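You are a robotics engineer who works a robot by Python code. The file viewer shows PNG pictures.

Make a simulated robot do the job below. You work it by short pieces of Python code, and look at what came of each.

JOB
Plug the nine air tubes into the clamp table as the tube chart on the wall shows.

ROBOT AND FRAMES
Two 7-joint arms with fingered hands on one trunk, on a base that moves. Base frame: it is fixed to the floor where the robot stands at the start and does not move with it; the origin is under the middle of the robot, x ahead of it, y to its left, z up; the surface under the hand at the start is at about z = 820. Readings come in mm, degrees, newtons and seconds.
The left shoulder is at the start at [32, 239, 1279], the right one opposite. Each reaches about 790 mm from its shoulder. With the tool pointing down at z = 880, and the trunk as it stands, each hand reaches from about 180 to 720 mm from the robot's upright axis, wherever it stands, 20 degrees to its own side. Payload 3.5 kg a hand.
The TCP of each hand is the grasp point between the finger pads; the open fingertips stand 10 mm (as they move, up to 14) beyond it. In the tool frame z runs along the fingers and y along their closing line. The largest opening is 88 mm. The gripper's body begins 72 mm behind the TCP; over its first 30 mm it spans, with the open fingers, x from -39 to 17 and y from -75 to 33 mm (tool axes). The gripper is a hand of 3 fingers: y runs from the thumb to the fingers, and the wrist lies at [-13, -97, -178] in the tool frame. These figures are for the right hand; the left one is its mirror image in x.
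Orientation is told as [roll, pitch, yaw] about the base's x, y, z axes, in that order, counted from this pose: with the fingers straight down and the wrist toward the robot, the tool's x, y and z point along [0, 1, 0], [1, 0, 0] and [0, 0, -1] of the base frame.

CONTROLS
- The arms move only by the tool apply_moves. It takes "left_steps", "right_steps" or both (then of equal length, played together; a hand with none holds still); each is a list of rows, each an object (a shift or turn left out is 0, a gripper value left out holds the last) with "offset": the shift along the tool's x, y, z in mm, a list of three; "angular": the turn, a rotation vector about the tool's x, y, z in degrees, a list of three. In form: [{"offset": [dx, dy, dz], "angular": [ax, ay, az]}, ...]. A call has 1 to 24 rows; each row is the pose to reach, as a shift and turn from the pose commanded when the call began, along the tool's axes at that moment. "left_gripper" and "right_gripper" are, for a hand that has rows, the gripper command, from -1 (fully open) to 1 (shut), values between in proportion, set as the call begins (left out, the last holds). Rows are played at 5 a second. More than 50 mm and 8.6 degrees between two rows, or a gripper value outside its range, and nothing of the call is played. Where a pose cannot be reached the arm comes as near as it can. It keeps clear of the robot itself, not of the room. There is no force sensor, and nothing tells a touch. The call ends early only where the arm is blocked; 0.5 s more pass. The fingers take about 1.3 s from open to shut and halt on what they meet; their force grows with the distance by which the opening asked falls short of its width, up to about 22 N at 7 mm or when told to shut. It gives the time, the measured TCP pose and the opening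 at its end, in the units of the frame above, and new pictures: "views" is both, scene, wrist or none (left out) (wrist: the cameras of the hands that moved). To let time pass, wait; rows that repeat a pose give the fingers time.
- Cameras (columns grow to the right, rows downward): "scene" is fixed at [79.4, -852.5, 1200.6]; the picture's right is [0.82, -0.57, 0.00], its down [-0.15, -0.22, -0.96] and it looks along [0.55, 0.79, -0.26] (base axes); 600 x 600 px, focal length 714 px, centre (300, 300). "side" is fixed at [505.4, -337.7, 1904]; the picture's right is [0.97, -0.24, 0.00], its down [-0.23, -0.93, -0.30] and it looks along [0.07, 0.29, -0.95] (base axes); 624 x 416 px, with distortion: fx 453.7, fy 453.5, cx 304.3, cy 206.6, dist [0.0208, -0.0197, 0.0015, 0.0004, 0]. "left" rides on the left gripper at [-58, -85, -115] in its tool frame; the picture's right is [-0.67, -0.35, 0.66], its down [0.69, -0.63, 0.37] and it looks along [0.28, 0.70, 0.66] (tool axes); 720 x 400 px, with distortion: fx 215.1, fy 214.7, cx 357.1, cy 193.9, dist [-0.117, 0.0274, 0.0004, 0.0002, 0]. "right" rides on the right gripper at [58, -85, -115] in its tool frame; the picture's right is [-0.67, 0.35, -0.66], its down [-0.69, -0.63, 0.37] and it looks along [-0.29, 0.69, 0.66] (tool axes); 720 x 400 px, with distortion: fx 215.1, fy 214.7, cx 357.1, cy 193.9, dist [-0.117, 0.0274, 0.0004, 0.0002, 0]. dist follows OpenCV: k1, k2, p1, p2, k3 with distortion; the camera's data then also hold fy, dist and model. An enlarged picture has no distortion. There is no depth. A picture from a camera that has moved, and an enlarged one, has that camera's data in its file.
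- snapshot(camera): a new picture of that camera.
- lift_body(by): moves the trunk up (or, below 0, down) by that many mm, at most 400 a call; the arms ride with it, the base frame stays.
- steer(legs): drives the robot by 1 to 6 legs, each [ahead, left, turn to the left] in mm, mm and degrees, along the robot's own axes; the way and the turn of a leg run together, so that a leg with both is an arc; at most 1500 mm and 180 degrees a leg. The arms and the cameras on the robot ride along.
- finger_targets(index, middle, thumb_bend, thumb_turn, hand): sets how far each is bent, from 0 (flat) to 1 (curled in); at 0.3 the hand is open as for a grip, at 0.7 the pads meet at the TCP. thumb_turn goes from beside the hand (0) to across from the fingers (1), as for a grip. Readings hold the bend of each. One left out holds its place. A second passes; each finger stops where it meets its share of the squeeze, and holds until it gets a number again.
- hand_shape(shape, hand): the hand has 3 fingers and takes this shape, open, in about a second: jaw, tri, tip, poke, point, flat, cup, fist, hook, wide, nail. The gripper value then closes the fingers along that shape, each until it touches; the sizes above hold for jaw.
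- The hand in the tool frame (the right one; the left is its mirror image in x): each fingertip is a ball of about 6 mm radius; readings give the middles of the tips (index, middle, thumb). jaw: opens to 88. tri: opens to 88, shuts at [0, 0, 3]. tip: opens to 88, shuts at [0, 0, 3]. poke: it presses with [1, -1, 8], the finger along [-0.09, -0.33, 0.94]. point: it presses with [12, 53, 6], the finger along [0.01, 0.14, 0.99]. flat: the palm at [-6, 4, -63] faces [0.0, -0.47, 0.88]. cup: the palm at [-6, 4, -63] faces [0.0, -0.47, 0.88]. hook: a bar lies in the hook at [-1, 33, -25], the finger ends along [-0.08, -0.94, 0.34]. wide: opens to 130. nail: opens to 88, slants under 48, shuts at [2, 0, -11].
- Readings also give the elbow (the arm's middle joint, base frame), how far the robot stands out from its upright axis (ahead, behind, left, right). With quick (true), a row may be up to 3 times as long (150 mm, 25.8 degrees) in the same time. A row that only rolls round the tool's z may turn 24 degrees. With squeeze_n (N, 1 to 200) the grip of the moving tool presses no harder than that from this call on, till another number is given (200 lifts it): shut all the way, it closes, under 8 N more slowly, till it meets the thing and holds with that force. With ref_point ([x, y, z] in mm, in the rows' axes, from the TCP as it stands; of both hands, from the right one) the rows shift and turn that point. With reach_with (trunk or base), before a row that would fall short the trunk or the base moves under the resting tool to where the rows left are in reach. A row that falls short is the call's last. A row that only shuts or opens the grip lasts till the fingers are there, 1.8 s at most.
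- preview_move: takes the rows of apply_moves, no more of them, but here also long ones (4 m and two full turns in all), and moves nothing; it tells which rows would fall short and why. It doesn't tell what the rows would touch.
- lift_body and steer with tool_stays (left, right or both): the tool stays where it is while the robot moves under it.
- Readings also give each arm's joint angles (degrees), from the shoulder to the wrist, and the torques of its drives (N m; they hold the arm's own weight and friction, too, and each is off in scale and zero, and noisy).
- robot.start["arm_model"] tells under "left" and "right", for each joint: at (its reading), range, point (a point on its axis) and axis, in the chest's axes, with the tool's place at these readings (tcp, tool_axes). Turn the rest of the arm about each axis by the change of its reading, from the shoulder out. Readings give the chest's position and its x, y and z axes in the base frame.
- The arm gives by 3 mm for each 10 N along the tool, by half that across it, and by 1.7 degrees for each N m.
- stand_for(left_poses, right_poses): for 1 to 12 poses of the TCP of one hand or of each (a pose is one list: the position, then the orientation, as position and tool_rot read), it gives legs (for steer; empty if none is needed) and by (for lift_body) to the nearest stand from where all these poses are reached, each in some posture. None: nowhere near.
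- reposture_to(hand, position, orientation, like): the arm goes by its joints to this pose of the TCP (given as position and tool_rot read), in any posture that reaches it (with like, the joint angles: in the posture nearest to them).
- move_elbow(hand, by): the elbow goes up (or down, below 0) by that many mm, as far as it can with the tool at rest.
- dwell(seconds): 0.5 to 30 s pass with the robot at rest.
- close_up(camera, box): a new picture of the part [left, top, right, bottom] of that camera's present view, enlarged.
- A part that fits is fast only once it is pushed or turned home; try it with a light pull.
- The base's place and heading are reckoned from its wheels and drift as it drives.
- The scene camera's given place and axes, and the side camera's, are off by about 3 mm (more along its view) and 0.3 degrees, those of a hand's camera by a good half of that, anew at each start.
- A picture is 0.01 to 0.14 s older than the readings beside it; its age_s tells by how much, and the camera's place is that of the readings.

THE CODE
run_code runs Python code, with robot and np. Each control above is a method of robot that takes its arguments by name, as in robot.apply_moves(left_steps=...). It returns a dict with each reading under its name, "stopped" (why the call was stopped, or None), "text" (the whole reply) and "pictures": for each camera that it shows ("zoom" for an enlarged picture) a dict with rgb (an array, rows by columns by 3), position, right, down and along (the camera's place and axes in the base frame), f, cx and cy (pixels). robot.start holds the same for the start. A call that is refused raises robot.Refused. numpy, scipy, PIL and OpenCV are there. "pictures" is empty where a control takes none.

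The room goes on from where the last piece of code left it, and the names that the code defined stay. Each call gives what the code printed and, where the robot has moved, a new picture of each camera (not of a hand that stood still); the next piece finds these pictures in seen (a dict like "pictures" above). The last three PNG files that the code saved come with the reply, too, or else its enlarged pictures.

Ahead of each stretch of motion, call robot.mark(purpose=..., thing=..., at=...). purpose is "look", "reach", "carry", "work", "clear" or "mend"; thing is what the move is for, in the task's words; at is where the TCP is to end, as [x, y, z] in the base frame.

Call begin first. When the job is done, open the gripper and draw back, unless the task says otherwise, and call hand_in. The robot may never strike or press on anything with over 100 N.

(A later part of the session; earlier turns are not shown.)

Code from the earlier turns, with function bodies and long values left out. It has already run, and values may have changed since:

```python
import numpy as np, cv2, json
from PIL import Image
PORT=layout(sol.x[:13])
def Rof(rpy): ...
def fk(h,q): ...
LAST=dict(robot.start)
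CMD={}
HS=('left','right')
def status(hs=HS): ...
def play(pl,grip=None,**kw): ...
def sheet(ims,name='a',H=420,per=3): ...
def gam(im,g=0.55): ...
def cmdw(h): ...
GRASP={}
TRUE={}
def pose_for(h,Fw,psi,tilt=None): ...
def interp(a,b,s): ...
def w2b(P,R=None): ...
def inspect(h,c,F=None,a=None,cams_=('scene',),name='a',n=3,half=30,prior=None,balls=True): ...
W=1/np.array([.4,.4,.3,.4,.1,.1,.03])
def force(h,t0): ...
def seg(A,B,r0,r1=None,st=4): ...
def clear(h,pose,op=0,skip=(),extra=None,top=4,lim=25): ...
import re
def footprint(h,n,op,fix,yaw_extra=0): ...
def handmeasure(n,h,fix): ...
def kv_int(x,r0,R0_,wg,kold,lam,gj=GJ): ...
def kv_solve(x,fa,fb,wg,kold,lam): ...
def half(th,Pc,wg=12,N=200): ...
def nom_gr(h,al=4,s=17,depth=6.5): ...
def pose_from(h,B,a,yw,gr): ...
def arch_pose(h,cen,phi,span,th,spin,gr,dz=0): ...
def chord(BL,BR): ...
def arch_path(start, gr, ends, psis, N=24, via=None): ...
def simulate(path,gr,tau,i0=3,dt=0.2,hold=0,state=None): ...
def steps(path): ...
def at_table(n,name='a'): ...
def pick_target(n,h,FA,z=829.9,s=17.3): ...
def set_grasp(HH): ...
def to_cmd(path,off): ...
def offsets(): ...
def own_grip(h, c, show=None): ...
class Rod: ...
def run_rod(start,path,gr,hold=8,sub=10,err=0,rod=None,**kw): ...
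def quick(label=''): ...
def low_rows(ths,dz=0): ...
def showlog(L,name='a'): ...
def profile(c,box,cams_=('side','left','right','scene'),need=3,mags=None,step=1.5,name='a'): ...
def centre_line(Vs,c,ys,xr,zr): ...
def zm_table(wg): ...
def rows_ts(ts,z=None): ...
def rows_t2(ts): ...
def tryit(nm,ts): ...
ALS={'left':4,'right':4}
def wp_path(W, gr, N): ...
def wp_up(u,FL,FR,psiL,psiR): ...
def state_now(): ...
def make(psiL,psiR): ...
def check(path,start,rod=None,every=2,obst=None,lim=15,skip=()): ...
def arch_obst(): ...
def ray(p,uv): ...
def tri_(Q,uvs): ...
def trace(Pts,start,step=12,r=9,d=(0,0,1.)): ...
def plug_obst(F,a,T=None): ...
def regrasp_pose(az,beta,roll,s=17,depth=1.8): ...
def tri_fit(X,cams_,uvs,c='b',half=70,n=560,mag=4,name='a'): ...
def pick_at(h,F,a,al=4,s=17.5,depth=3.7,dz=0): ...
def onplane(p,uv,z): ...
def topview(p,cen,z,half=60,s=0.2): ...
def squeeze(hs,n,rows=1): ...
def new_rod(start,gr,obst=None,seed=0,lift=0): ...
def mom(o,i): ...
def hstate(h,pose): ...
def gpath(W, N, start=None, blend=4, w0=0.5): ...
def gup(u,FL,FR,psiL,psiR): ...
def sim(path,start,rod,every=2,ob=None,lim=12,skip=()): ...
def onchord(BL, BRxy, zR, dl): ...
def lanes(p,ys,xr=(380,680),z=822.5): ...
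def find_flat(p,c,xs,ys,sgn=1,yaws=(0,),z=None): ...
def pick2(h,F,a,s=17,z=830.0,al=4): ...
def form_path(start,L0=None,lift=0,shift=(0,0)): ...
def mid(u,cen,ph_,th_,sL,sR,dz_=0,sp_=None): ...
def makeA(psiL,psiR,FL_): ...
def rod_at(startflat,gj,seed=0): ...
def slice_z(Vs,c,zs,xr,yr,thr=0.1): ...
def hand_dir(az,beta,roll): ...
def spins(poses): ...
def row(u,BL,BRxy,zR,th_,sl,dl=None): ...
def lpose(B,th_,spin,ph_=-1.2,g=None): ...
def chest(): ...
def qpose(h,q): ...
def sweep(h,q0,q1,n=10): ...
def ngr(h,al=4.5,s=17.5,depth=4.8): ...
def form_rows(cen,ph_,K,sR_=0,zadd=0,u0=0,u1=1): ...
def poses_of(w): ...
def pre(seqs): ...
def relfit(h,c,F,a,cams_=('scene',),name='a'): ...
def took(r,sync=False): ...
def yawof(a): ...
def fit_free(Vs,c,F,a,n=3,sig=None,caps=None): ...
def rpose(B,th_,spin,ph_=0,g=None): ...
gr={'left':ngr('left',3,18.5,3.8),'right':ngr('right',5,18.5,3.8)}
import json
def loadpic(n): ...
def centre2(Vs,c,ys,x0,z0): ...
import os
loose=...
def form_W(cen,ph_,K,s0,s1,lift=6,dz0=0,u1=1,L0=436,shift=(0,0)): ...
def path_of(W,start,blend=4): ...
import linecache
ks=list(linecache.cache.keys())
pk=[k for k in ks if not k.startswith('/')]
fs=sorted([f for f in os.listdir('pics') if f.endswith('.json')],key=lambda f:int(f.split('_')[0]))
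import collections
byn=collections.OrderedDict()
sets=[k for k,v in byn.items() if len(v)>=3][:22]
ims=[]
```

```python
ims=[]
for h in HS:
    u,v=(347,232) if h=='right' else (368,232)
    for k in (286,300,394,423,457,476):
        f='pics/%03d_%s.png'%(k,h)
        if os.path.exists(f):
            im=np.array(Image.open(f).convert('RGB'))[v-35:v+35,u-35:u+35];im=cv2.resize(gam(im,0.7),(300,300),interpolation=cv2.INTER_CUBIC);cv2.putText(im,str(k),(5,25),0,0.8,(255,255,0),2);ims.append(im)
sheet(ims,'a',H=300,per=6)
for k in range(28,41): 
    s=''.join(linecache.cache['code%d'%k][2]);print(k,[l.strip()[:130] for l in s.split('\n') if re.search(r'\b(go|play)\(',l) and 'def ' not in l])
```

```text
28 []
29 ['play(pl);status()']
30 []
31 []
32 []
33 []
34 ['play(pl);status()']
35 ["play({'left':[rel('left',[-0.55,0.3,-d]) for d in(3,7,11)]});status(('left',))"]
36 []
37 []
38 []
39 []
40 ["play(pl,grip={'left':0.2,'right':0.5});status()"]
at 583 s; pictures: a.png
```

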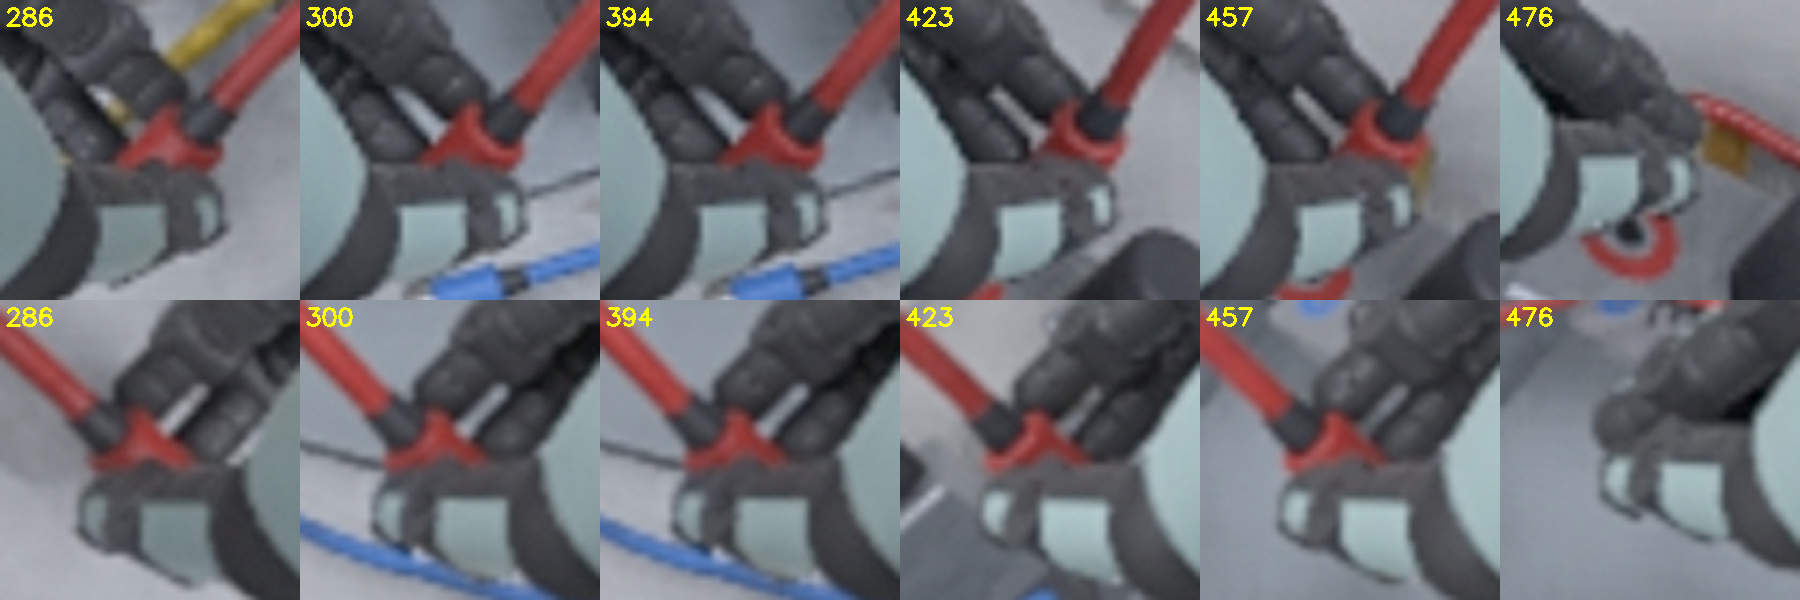

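```python
for h in HS: gr[h]=GRASP[h]
start={h:TRUE[h] for h in HS};B={h:hstate(h,start[h]) for h in HS};off=offsets();print(B,{h:off[h][0] for h in HS})
BE={'left':np.array([565.5,120.3,826.]),'right':np.array([553.5,-313.0,826.])};RE={'left':Rof([3.5,0,-3]),'right':Rof([-4.5,0,-1.5])}
sp_now=np.linalg.norm((B['left'][0]-B['right'][0])[:2]);print(sp_now)
fr=[0.1,0.22,0.33,0.47,0.62,0.77,0.9,1.0];dls=[50,28,12,6.5,4.5,3,2.5,2.5]
path={h:[] for h in HS}
for u,dl in zip(fr,dls):
    k=(436-dl-sp_now)/(433.5-sp_now)
    for h in HS:
        R=interp((np.zeros(3),start[h][1]),(np.zeros(3),RE[h]),u)[1];Bb=B[h][0]+k*(BE[h]-B[h][0]);a=R@gr[h][1]
        Bb[2]=max(824.8+43*a[2]+4,832.5);P=Bb-R@(gr[h][0]+34*gr[h][1]);path[h].append((P,R))
for h in HS:
    P,R=path[h][-1];print(h,P,R@gr[h][1])
    for z in (833,830,827.5,827.5): path[h].append((np.r_[P[:2],z],R))
print(steps({h:[start[h]]+path[h] for h in HS}));print(pre({h:[(P+off[h][0],R@off[h][1]) for P,R in path[h]] for h in HS}))
for i in range(9): print(i,[ (path[h][i][0].round(0),clear(h,path[h][i],top=1,lim=10)) for h in HS])
```

```text
{'left': (array([564.65,  85.72, 859.21]), array([ 0.03, -0.74,  0.67])), 'right': (array([ 556.01, -280.14,  860.81]), array([0.08, 0.62, 0.78]))} {'left': array([ 1.35, -1.55, -0.58]), 'right': array([ 0.52, -1.28,  0.06])}
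365.9664473008162
left [567.2  136.1  839.34] [-0.01 -1.   -0.06]
right [ 551.74 -329.02  841.52] [0.11 0.96 0.27]
{'left': (np.float64(11.8), np.float64(7.6)), 'right': (np.float64(11.4), np.float64(6.2))}
{'left': 'ok', 'right': 'ok'}
0 [(array([564., 112., 850.]), []), (array([ 556., -304.,  853.]), [])]
1 [(array([564., 124., 848.]), []), (array([ 555., -315.,  852.]), [])]
2 [(array([565., 133., 846.]), []), (array([ 554., -324.,  851.]), [])]
3 [(array([565., 136., 844.]), []), (array([ 553., -327.,  849.]), [])]
4 [(array([566., 136., 841.]), [(9.0, 'thumb', 'table')]), (array([ 553., -328.,  847.]), [])]
5 [(array([566., 137., 838.]), [(6.3, 'middle', 'table')]), (array([ 553., -329.,  845.]), [])]
6 [(array([567., 137., 838.]), [(6.9, 'middle', 'table')]), (array([ 552., -329.,  843.]), [])]
7 [(array([567., 136., 839.]), [(7.6, 'index', 'table')]), (array([ 552., -329.,  842.]), [(9.7, 'index', 'table')])]
8 [(array([567., 136., 833.]), [(1.2, 'index', 'table')]), (array([ 552., -329.,  833.]), [(1.2, 'index', 'table')])]
at 583 s; pictures: scene, side
```

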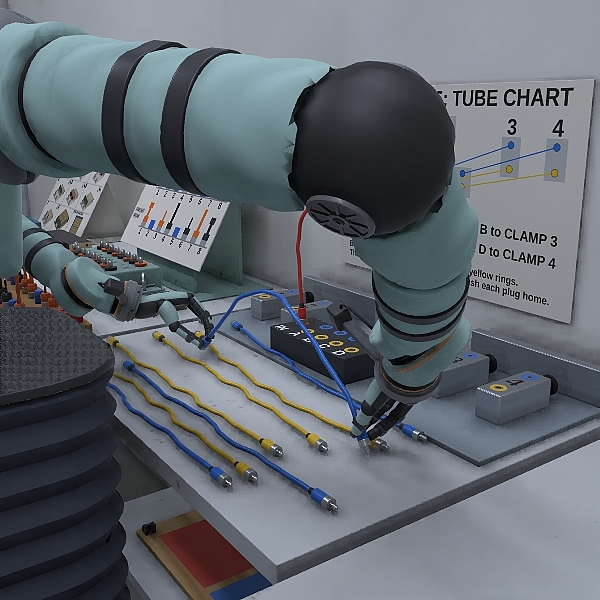

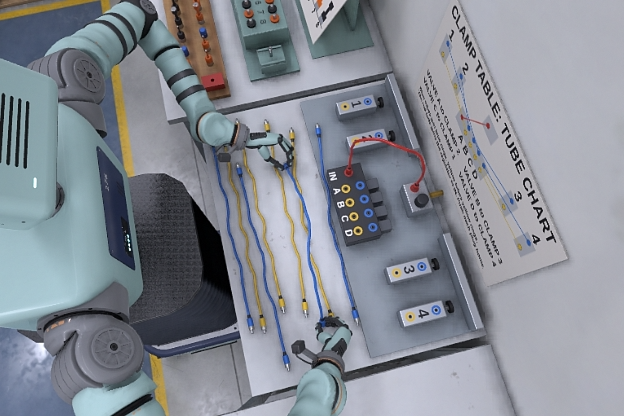

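```python
off={h:(off[h][0]*[0.3,1,0]+[0,0,-0.5],off[h][1]) for h in HS}
robot.mark(purpose='mend',thing='first blue tube: press its plugs back into the fingertips',at=[float(v) for v in path['right'][-1][0]])
pc=to_cmd(path,off)
play({h:pc[h][:8] for h in HS},grip={'left':1,'right':1},squeeze_n=4);status()
print(LAST['left_fingertips'],LAST['right_fingertips'])
FL,aL=inspect('left','b',name='a');FR,aR=inspect('right','b',name='b')
```

```text
t 585.0 stopped None base [159.8, -41.2, -0.0] chest [156.6, -42.8, 1209.1]
  left [564.9, 135.4, 840.7] [3.6, 0.4, -2.6] open 0.5 q [56.1, 58.5, -84.2, 124.5, 44.1, -86.8, 115.9] elbow [407.3, 402.0, 1121.4] cmd [566.38 135.11 839.34] [ 3.65  0.15 -3.03]
  right [550.5, -329.0, 843.3] [-4.1, -0.1, -1.4] open 7.3 q [41.7, 76.3, -73.7, 127.6, 36.7, -72.5, 105.9] elbow [329.0, -555.0, 1149.9] cmd [ 551.58 -329.76  841.52] [-4.05  0.02 -1.46]
[[-4.8, 4.0, 2.0], [8.8, 2.5, 2.6], [0.2, -4.1, 0.2]] [[4.4, 10.3, 2.7], [-8.8, 9.2, 4.3], [-0.2, -10.7, 2.9]]
  pnp left 6 d [ 0.91  0.43 -0.2   0.    0.02 -0.05] rms 0.44
  left score 57/66 {'left': 29, 'scene': 37} off [-0.01 -0.07 -0.08  0.02] sd [0.23 0.28 0.27 0.12 0.16]
    F [565.54 153.9  825.73] a [-0.06 -1.    0.  ] | s at TCP 17.6 yz [-2.46 14.22] alpha 3.8 side -0.8
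  pnp right 4 d [ 0.67  0.1  -0.69  0.08  0.03 -0.02] rms 0.73
  right score 42/49 {'right': 24, 'scene': 25} off [ 0.04 -0.03 -0.02  0.03] sd [0.21 0.26 0.22 0.3  0.3 ]
    F [ 550.25 -347.03  831.18] a [0.07 0.97 0.22] | s at TCP 17.6 yz [-0.04  7.09] alpha 16.5 side 2.3
at 585 s; pictures: scene, right, left, side, a.png, b.png
```

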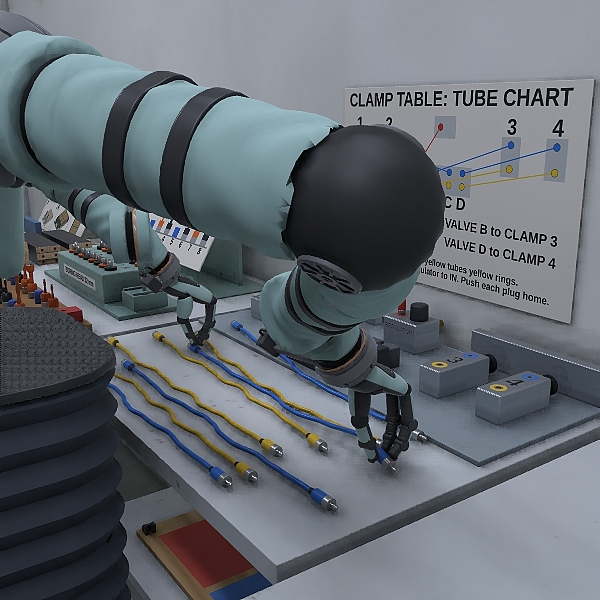

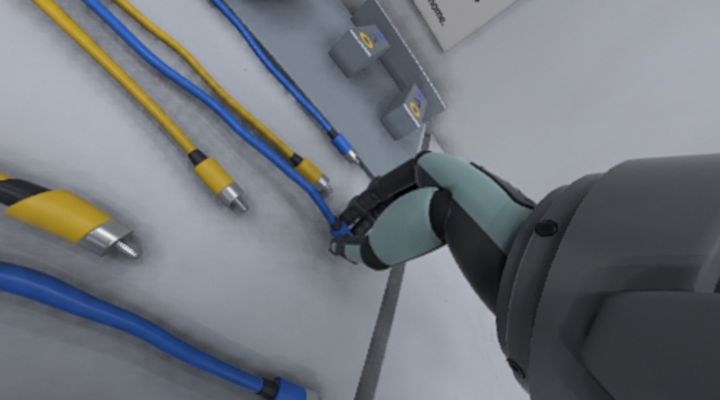

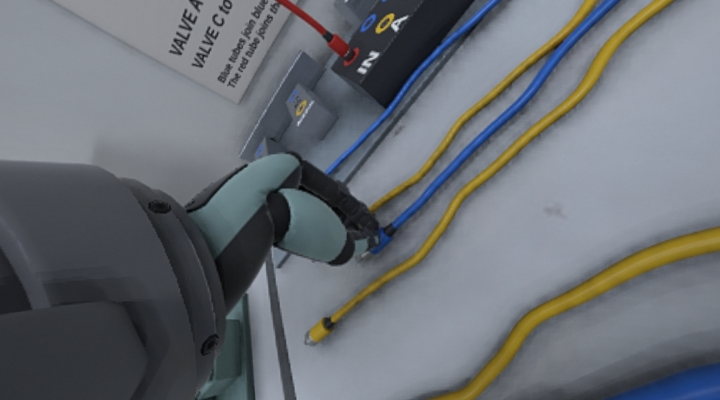

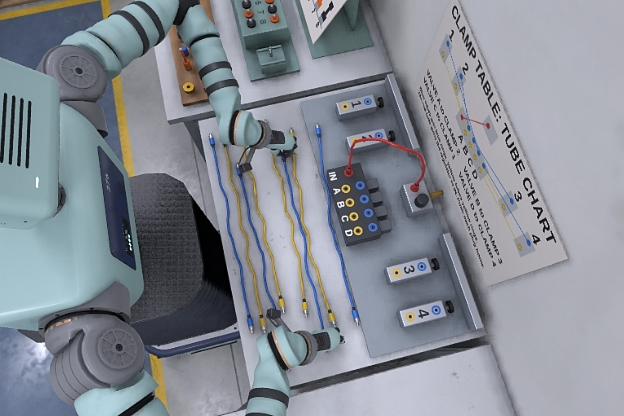

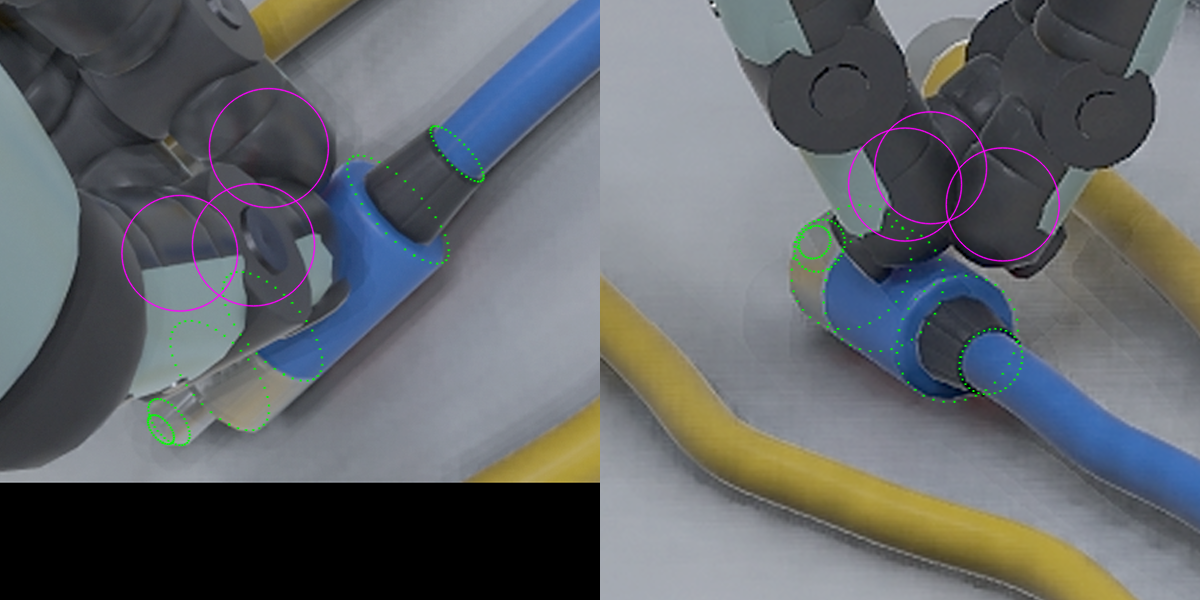

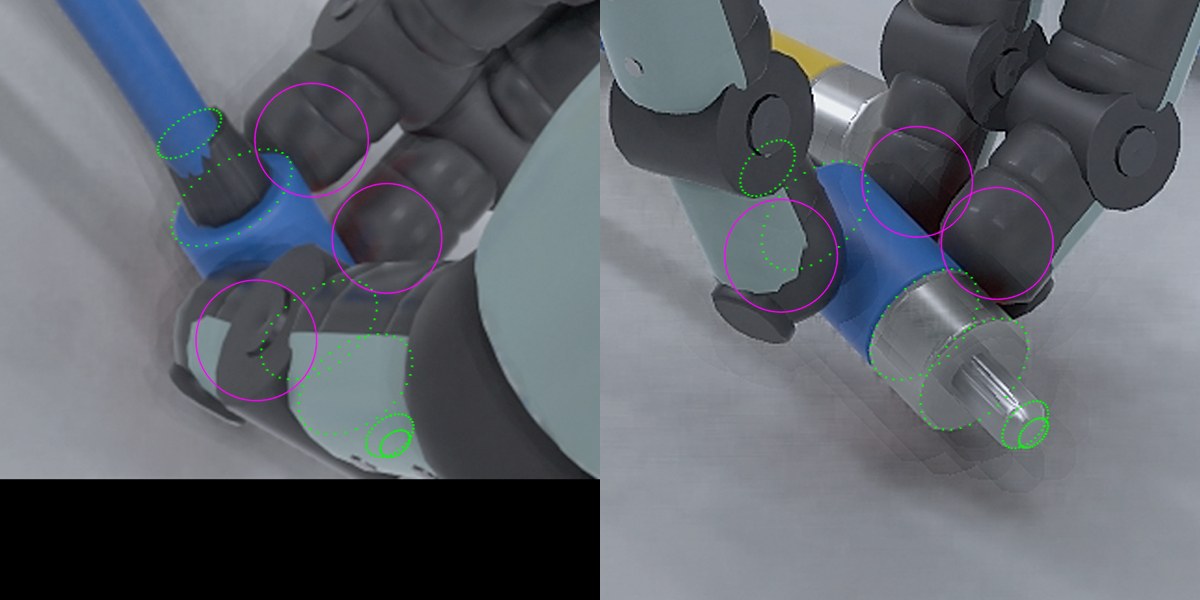

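```python
print([(k,v) for k,v in byn.items() if 240<=k<=262])
ims=[]
for k,v in byn.items():
    if 244<=k<=251:
        for nm in v:
            im=np.array(Image.open('pics/%03d_%s.png'%(k,nm)).convert('RGB'));im=gam(im,0.7);cv2.putText(im,'%d %s'%(k,nm),(5,25),0,0.8,(255,255,0),2);ims.append(im)
sheet(ims,'a',H=420,per=3)
```

```text
[(240, ['zoom']), (241, ['zoom']), (245, ['zoom']), (246, ['left']), (247, ['zoom']), (248, ['zoom']), (249, ['right']), (250, ['zoom']), (251, ['left', 'side', 'right', 'scene']), (255, ['left']), (256, ['zoom']), (257, ['left']), (258, ['zoom']), (259, ['zoom']), (260, ['right']), (261, ['zoom']), (262, ['right'])]
at 585 s; pictures: none, as the robot has not moved
```

View /workdir/runs/start0/a.png

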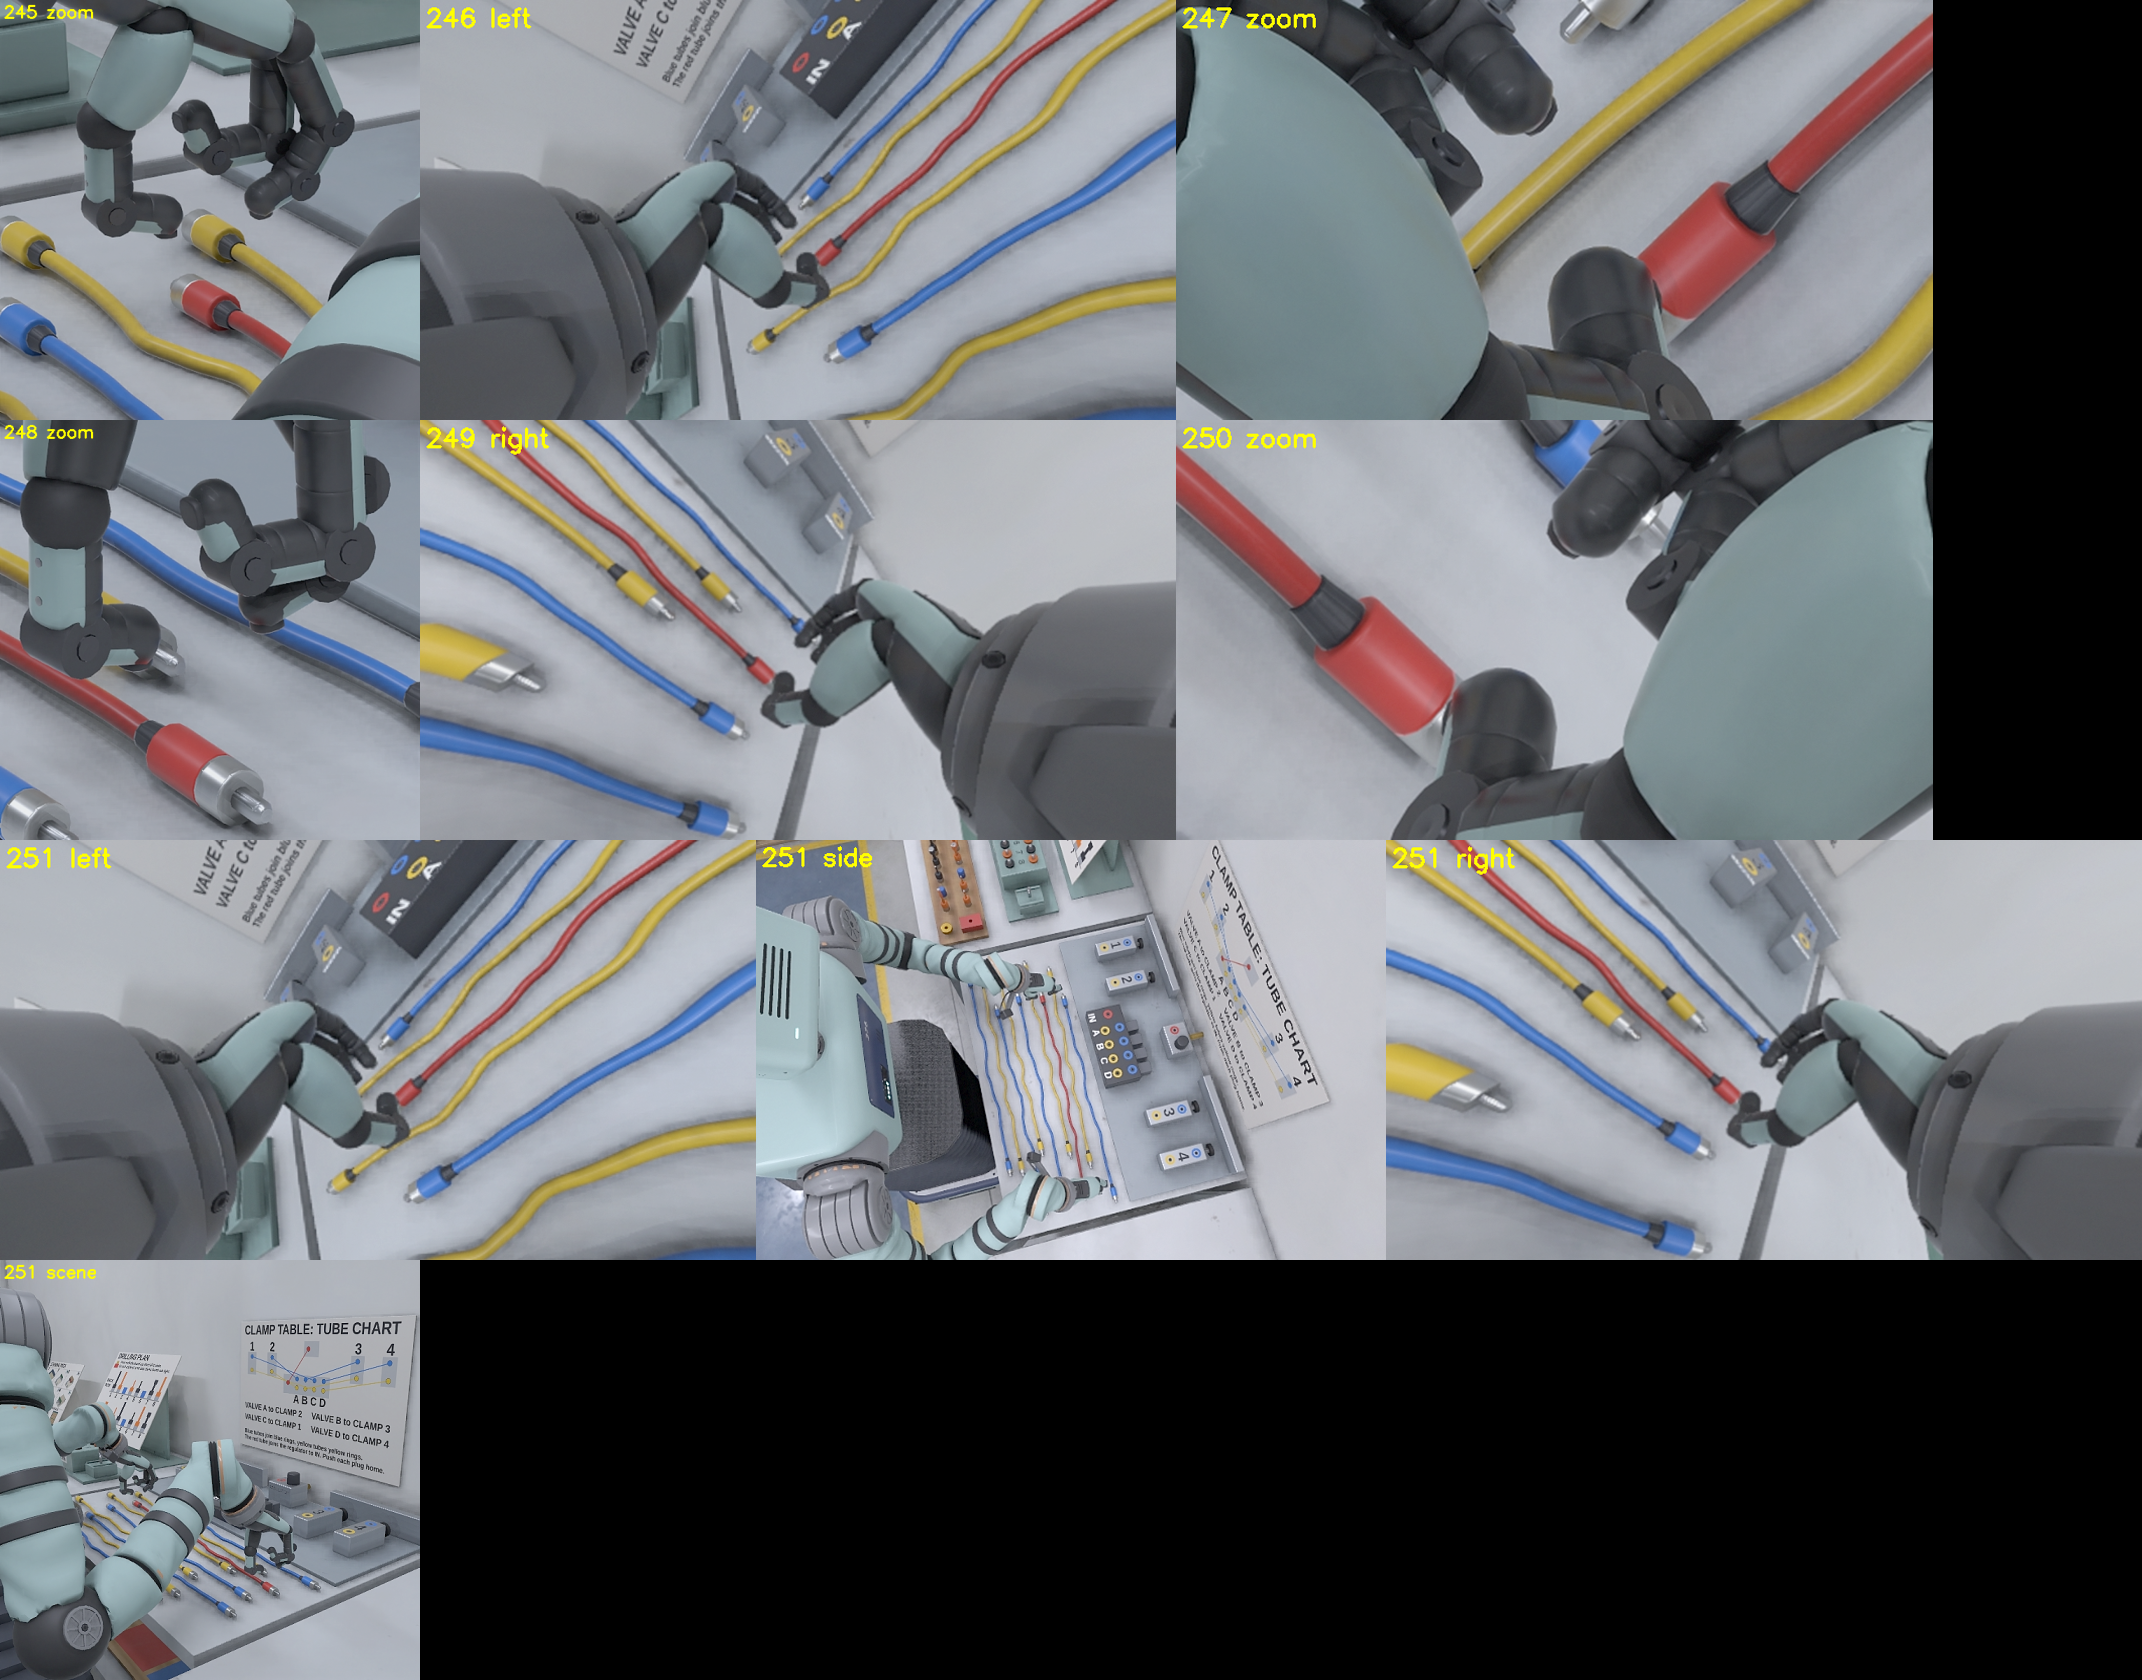

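```python
robot.mark(purpose='mend',thing='left plug of the first blue tube',at=[float(v) for v in FL+17.5*aL])
play({'left':[CMD['left']]},grip={'left':0.57},squeeze_n=6);status()
print(LAST['left_fingertips'],LAST['right_fingertips'],LAST['left_bend'],LAST['right_bend'])
FL,aL,d=relfit('left','b',FL,aL,name='a');print(FL,aL);FR,aR=inspect('right','b',name='b')
```

```text
t 585.9 stopped None base [159.8, -41.2, -0.0] chest [156.3, -42.6, 1209.2]
  left [564.8, 135.5, 840.4] [3.5, 0.3, -2.7] open 18.3 q [56.0, 58.5, -84.2, 124.4, 43.9, -86.6, 116.0] elbow [407.3, 402.0, 1121.4] cmd [566.38 135.11 839.34] [ 3.65  0.15 -3.03]
  right [550.4, -328.8, 843.6] [-4.0, 0.0, -1.4] open 7.2 q [41.8, 76.3, -73.7, 127.5, 36.9, -72.4, 105.8] elbow [329.0, -555.0, 1149.9] cmd [ 551.58 -329.76  841.52] [-4.05  0.02 -1.46]
[[-4.5, 16.0, 3.2], [9.1, 15.0, 4.2], [0.5, -16.6, 1.5]] [[4.4, 10.3, 2.7], [-8.8, 9.2, 4.3], [-0.2, -10.7, 2.9]] [0.61, 0.61, 0.61, 1.0] [0.66, 0.67, 0.66, 1.0]
  left score 62/73 s17.5 in tool [ 0.2 -2.3 13.8] a [-1.   -0.04  0.02] tcp [566.65 135.72 839.99]
[565.9  154.22 827.6 ] [-0.09 -0.99 -0.08]
  pnp right 4 d [ 0.46  0.26 -0.96 -0.01  0.03  0.03] rms 0.3
  right score 47/51 {'right': 27, 'scene': 24} off [ 0.02 -0.01 -0.02  0.03] sd [0.21 0.26 0.22 0.29 0.29]
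    F [ 549.67 -346.63  831.19] a [0.08 0.97 0.22] | s at TCP 17.6 yz [-0.05  7.06] alpha 16.8 side 3.2
at 586 s; pictures: scene, left, side, a.png, b.png
```

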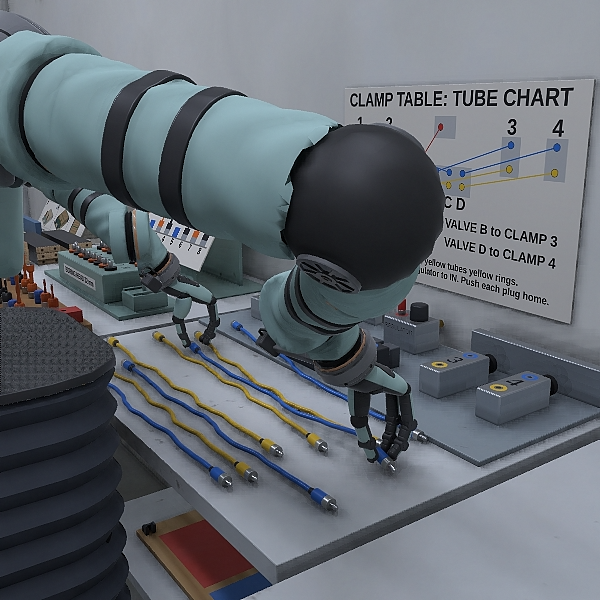

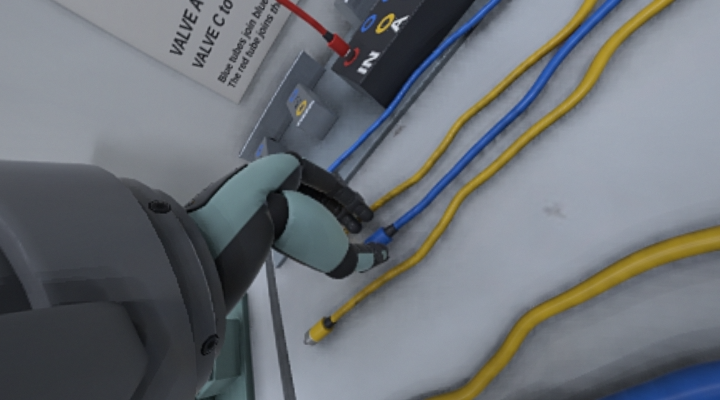

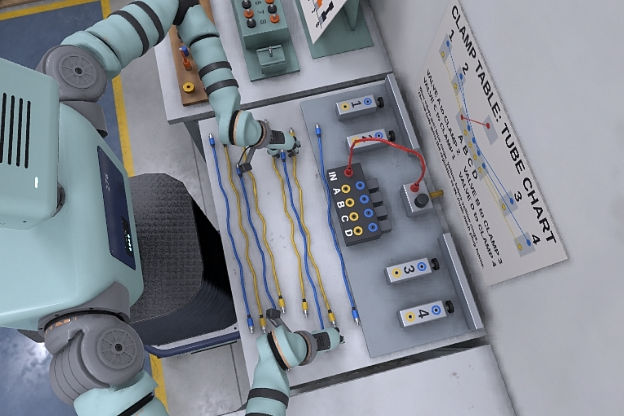

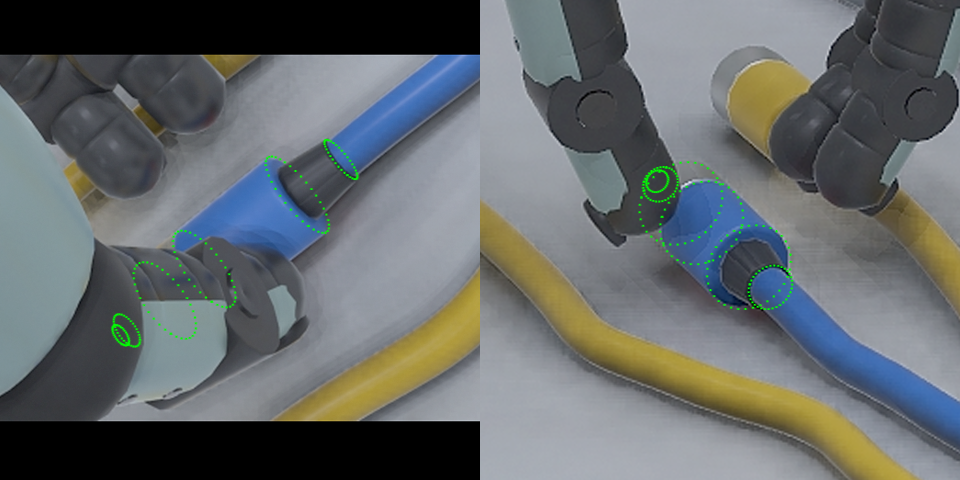

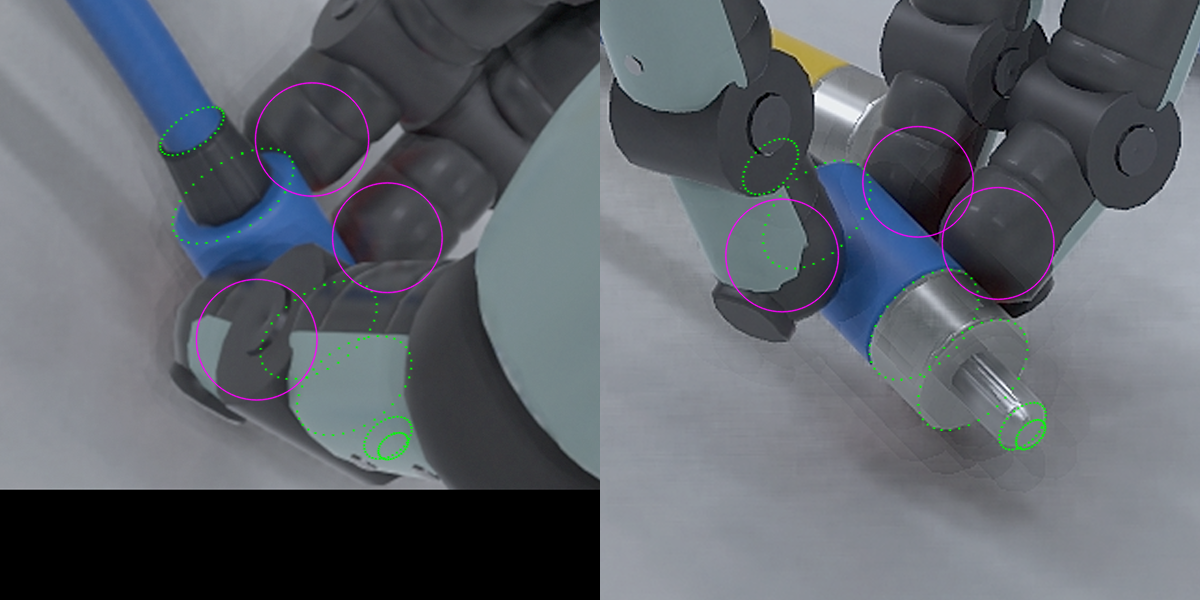

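```python
Pc,Rc=cmdw('right')
robot.mark(purpose='mend',thing='right plug of the first blue tube: press it back into the fingertips',at=[float(v) for v in Pc+[0,0,-14]])
play({'right':[w2b(Pc+[0,0,-d],Rc) for d in (0.7,1.4,2.1,2.8,3.5,4.2)]});status(['right'])
print(LAST['right_fingertips'],LAST['right_bend']);FR,aR=inspect('right','b',name='b')
```

```text
t 587.3 stopped None base [159.8, -41.2, -0.0] chest [156.3, -42.6, 1209.2]
  right [552.0, -329.1, 837.8] [-4.1, 0.0, -1.4] open 6.4 q [41.3, 75.8, -73.8, 126.8, 36.1, -72.1, 105.8] elbow [331.0, -549.8, 1145.7] cmd [ 551.58 -329.76  837.32] [-4.05  0.02 -1.46]
[[4.4, 10.3, 2.7], [-8.8, 9.2, 4.3], [1.5, -10.6, 2.6]] [0.66, 0.67, 0.67, 1.0]
  pnp right 4 d [-0.74  0.3  -0.13  0.02 -0.01  0.01] rms 0.24
  right score 50/53 {'right': 27, 'scene': 26} off [ 0.04 -0.03 -0.03  0.04] sd [0.2  0.25 0.21 0.28 0.28]
    F [ 549.82 -346.55  826.24] a [0.09 0.97 0.22] | s at TCP 17.2 yz [-0.22  7.17] alpha 16.7 side 3.6
at 587 s; pictures: scene, right, side, b.png
```

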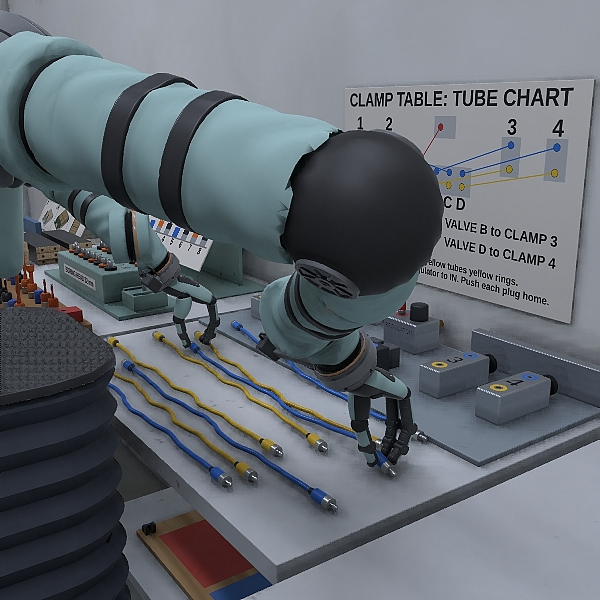

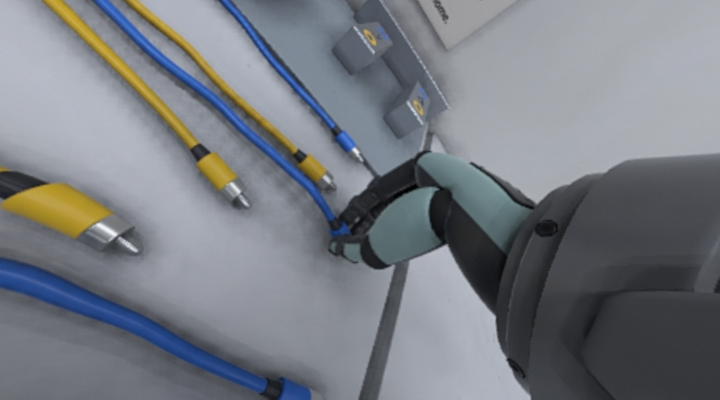

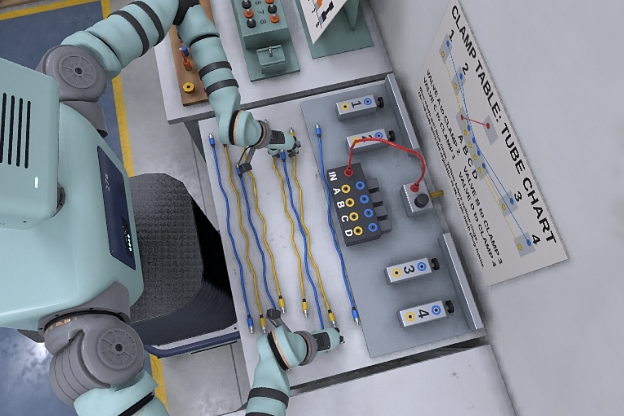

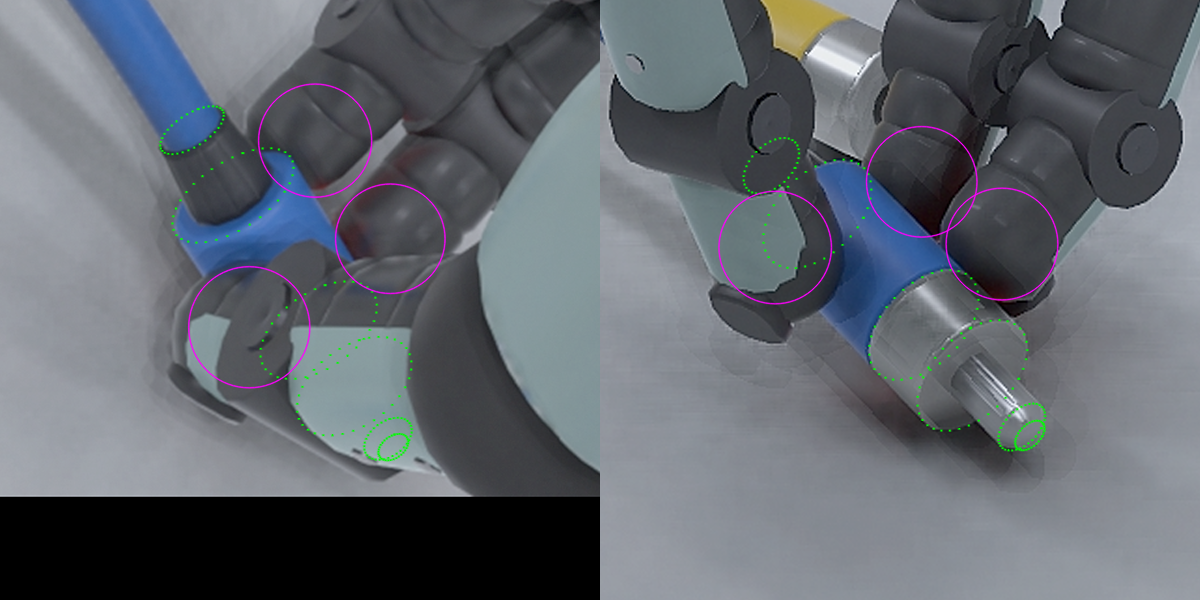

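```python
def whirl(h,Q,dt):
    # integral of Jdot*qdot at the TCP, in the tool frame, along joint rows Q
    tot=np.zeros(3);Q=np.array(Q,float)
    for a,b in zip(Q,Q[1:]):
        m=(a+b)/2;v=(b-a)/dt;e=0.02
        p0,R,_,_=fk(h,m);pa=fk(h,m+v*e)[0];pb=fk(h,m-v*e)[0];tot+=R.T@(pa+pb-2*p0)/e**2*dt
    return tot
for nm,h,a,b,T in [('form L','left',[69.9,58,-102.5,122.8,37.8,-76.5,120.3],[27.8,61.8,-72.6,122.3,-23.7,-53.9,157.5],2.4),
 ('form R','right',[76.1,66.3,-99.9,100.5,104,-70,65.5],[49.1,81.1,-81,108.6,110,-18.7,21],2.4),
 ('rev R','right',[49.1,81.1,-81,108.6,110,-18.7,21],[41.7,76.3,-73.7,127.6,36.7,-72.5,105.9],1.6),
 ('rev L','left',[27.8,61.8,-72.6,122.3,-23.7,-53.9,157.5],[56.1,58.5,-84.2,124.5,44.1,-86.8,115.9],1.6)]:
    Q=np.linspace(a,b,13);print(nm,whirl(h,Q,T/12).round(0))
```

```text
form L [ 63. -19. -56.]
form R [-53.   3. -84.]
rev R [ -44.  162. -261.]
rev L [ 25. -86. -54.]
at 587 s; pictures: none, as the robot has not moved
```

```python
Pc,Rc=cmdw('right');t0=np.array(LAST['right_joint torques']);R2=Rof([-3,0,-2.5])
W=np.array([1,1,1,1,1,1,1.]) if not (isinstance(W,np.ndarray) and W.shape==(7,)) else W
play({'right':[w2b(np.r_[Pc[:2],z],interp((Pc,Rc),(Pc,R2),min(1,(i+1)/4))[1]) for i,z in enumerate((835,832.5,830.5,828.5,827,826.5))]});status(['right'])
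print(LAST['right_fingertips'],LAST['right_bend'],force('right',t0));FR,aR=inspect('right','b',np.array([550.5,-346.5,825.9]),np.array([0.06,1,0]),name='b')
```

```text
t 588.8 stopped None base [159.7, -41.2, -0.0] chest [156.0, -41.1, 1209.4]
  right [551.8, -328.2, 831.2] [-2.9, -0.4, -2.3] open 7.5 q [40.2, 75.0, -73.6, 125.6, 34.6, -71.0, 106.8] elbow [327.2, -550.3, 1141.7] cmd [ 551.58 -329.76  827.  ] [-3.    0.   -2.39]
[[4.4, 10.3, 2.7], [-8.2, 8.8, 3.1], [0.7, -11.1, 3.2]] [0.66, 0.67, 0.66, 1.0] [-0.1  0.6 -7.4]
  pnp right 2 d [-0.44  0.35 -0.8  -0.02  0.02  0.02] rms 0.2
  right score 48/52 {'right': 27, 'scene': 25} off [-0.2   0.1   0.02 -0.02] sd [0.4  0.43 0.34 0.24 0.25]
    F [ 549.29 -346.57  825.94] a [ 0.11  0.99 -0.02] | s at TCP 18.0 yz [-0.58  4.41] alpha 2.0 side 3.9
at 589 s; pictures: scene, right, side, b.png
```

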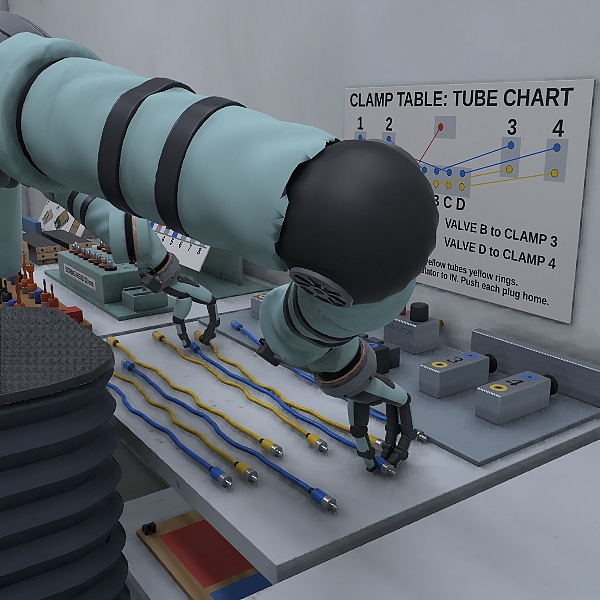

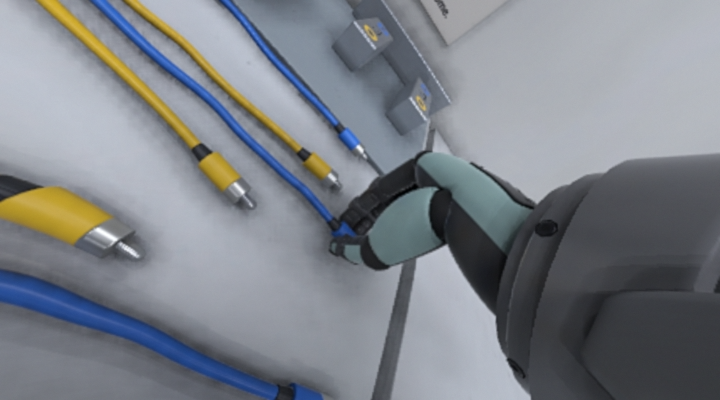

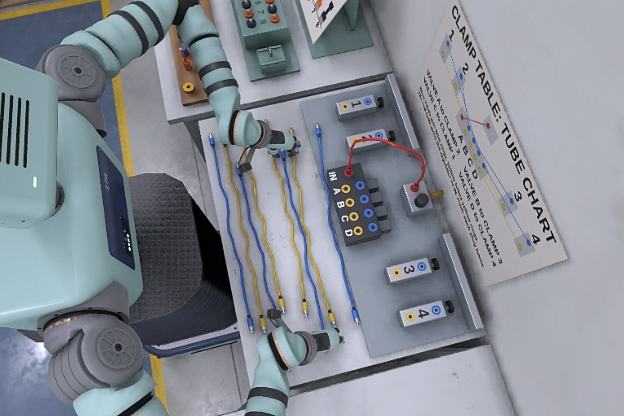

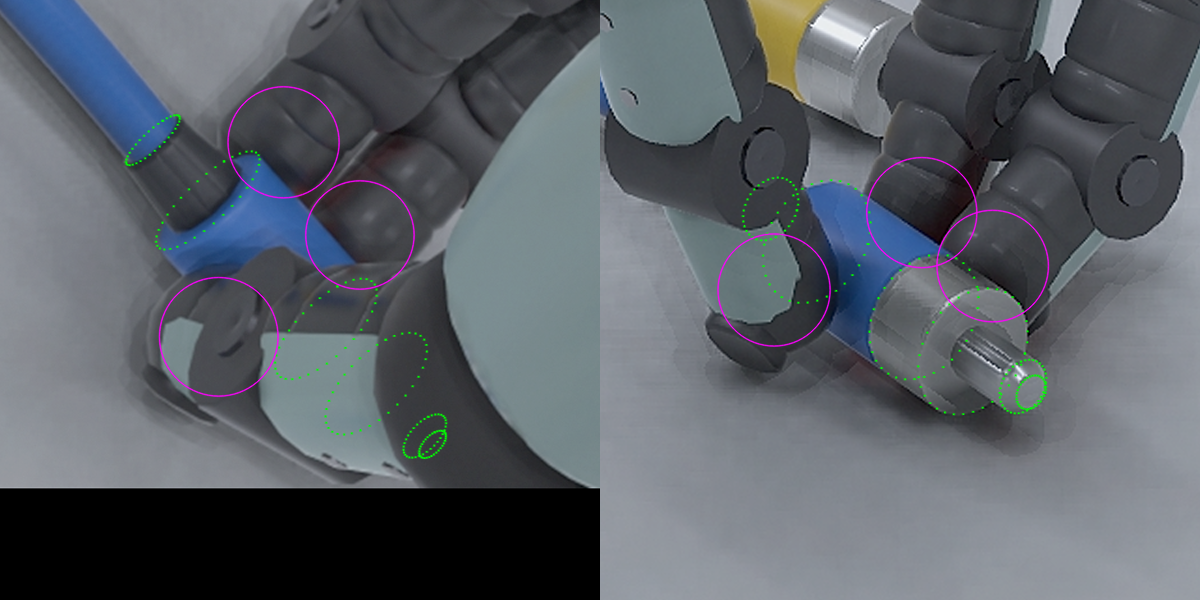

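```python
def gr_of(h,al,side,s=18,depth=4):
    sx=1 if h=='right' else -1;a=np.array([0,np.sin(np.radians(side)),-np.sin(np.radians(al))]);a[0]=sx*np.sqrt(1-a@a);return np.array([0,-0.7,depth])-a*s/abs(a[0]),a
g0=GRASP['right'];loose['T9']=seg([668,160,829],[640,-40,825],3,3,4)
for al,sd in ((0,2),(2,4),(2,2),(4,4),(4,2),(6,4),(6,2),(8,2)):
    GRASP['right']=gr_of('right',al,sd);ALS['right']=al
    print(al,sd,[clear('right',pose_for('right',PORT['Ab'],psi),top=2) for psi in (60,68)])
GRASP['right']=g0
```

```text
0 2 [[(-8.0, 'palm', 'valve'), (-3.0, 'middle', 'valve')], [(-7.1, 'palm', 'valve'), (-3.0, 'middle', 'valve')]]
2 4 [[(-5.3, 'palm', 'valve'), (0.3, 'middle', 'valve')], [(-4.3, 'palm', 'valve'), (0.3, 'middle', 'valve')]]
2 2 [[(-5.2, 'palm', 'valve'), (-0.7, 'middle', 'valve')], [(-4.4, 'palm', 'valve'), (-0.7, 'middle', 'valve')]]
4 4 [[(-2.4, 'palm', 'valve'), (2.6, 'middle', 'valve')], [(-1.5, 'palm', 'valve'), (2.6, 'middle', 'valve')]]
4 2 [[(-2.4, 'palm', 'valve'), (1.6, 'middle', 'valve')], [(-1.6, 'palm', 'valve'), (1.6, 'middle', 'valve')]]
6 4 [[(0.5, 'palm', 'valve'), (4.1, 'middle', 'valve')], [(1.4, 'palm', 'valve'), (4.1, 'middle', 'valve')]]
6 2 [[(0.6, 'palm', 'valve'), (3.5, 'middle', 'valve')], [(1.2, 'palm', 'valve'), (3.5, 'middle', 'valve')]]
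8 2 [[(3.5, 'palm', 'valve'), (3.9, 'middle', 'valve')], [(3.9, 'middle', 'valve'), (4.1, 'palm', 'valve')]]
at 589 s; pictures: none, as the robot has not moved
```

```python
Pc,Rc=cmdw('right');R2=Rof([-5.8,0,-4])
play({'right':[w2b(Pc+[0,0,-d],interp((Pc,Rc),(Pc,R2),u)[1]) for d,u in ((0.8,0.4),(1.7,0.8),(2.5,1))]})
squeeze(['right'],10);status(['right'])
print(LAST['right_fingertips'],LAST['right_bend'],force('right',t0));FR,aR=inspect('right','b',name='b')
```

```text
squeeze 10 right open 6.8 tips [[5.0, 9.0, 4.2], [-8.8, 10.1, 5.3], [0.1, -10.6, 1.5]] pos [551.4, -327.3, 830.2] [('right_bend', [0.67, 0.67, 0.66, 1.0])] time_s: 590.3
t 590.3 stopped None base [159.8, -41.2, -0.0] chest [155.6, -40.9, 1209.4]
  right [551.4, -327.3, 830.2] [-5.8, -0.4, -3.6] open 6.8 q [40.6, 73.1, -73.6, 125.8, 36.5, -77.2, 108.3] elbow [334.8, -544.4, 1135.0] cmd [ 551.58 -329.76  824.5 ] [-5.8   0.   -3.89]
[[5.0, 9.0, 4.2], [-8.8, 10.1, 5.3], [0.1, -10.6, 1.5]] [0.67, 0.67, 0.66, 1.0] [ -2.6   0.9 -11.3]
  pnp right 2 d [-0.04  0.16  0.4  -0.   -0.02  0.01] rms 0.1
  right score 47/52 {'right': 26, 'scene': 26} off [-0.23  0.1   0.02 -0.02] sd [0.39 0.43 0.34 0.25 0.25]
    F [ 549.64 -346.4   825.82] a [ 0.12  0.99 -0.02] | s at TCP 18.3 yz [-0.04  4.81] alpha 4.8 side 3.0
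at 590 s; pictures: scene, side, b.png
```

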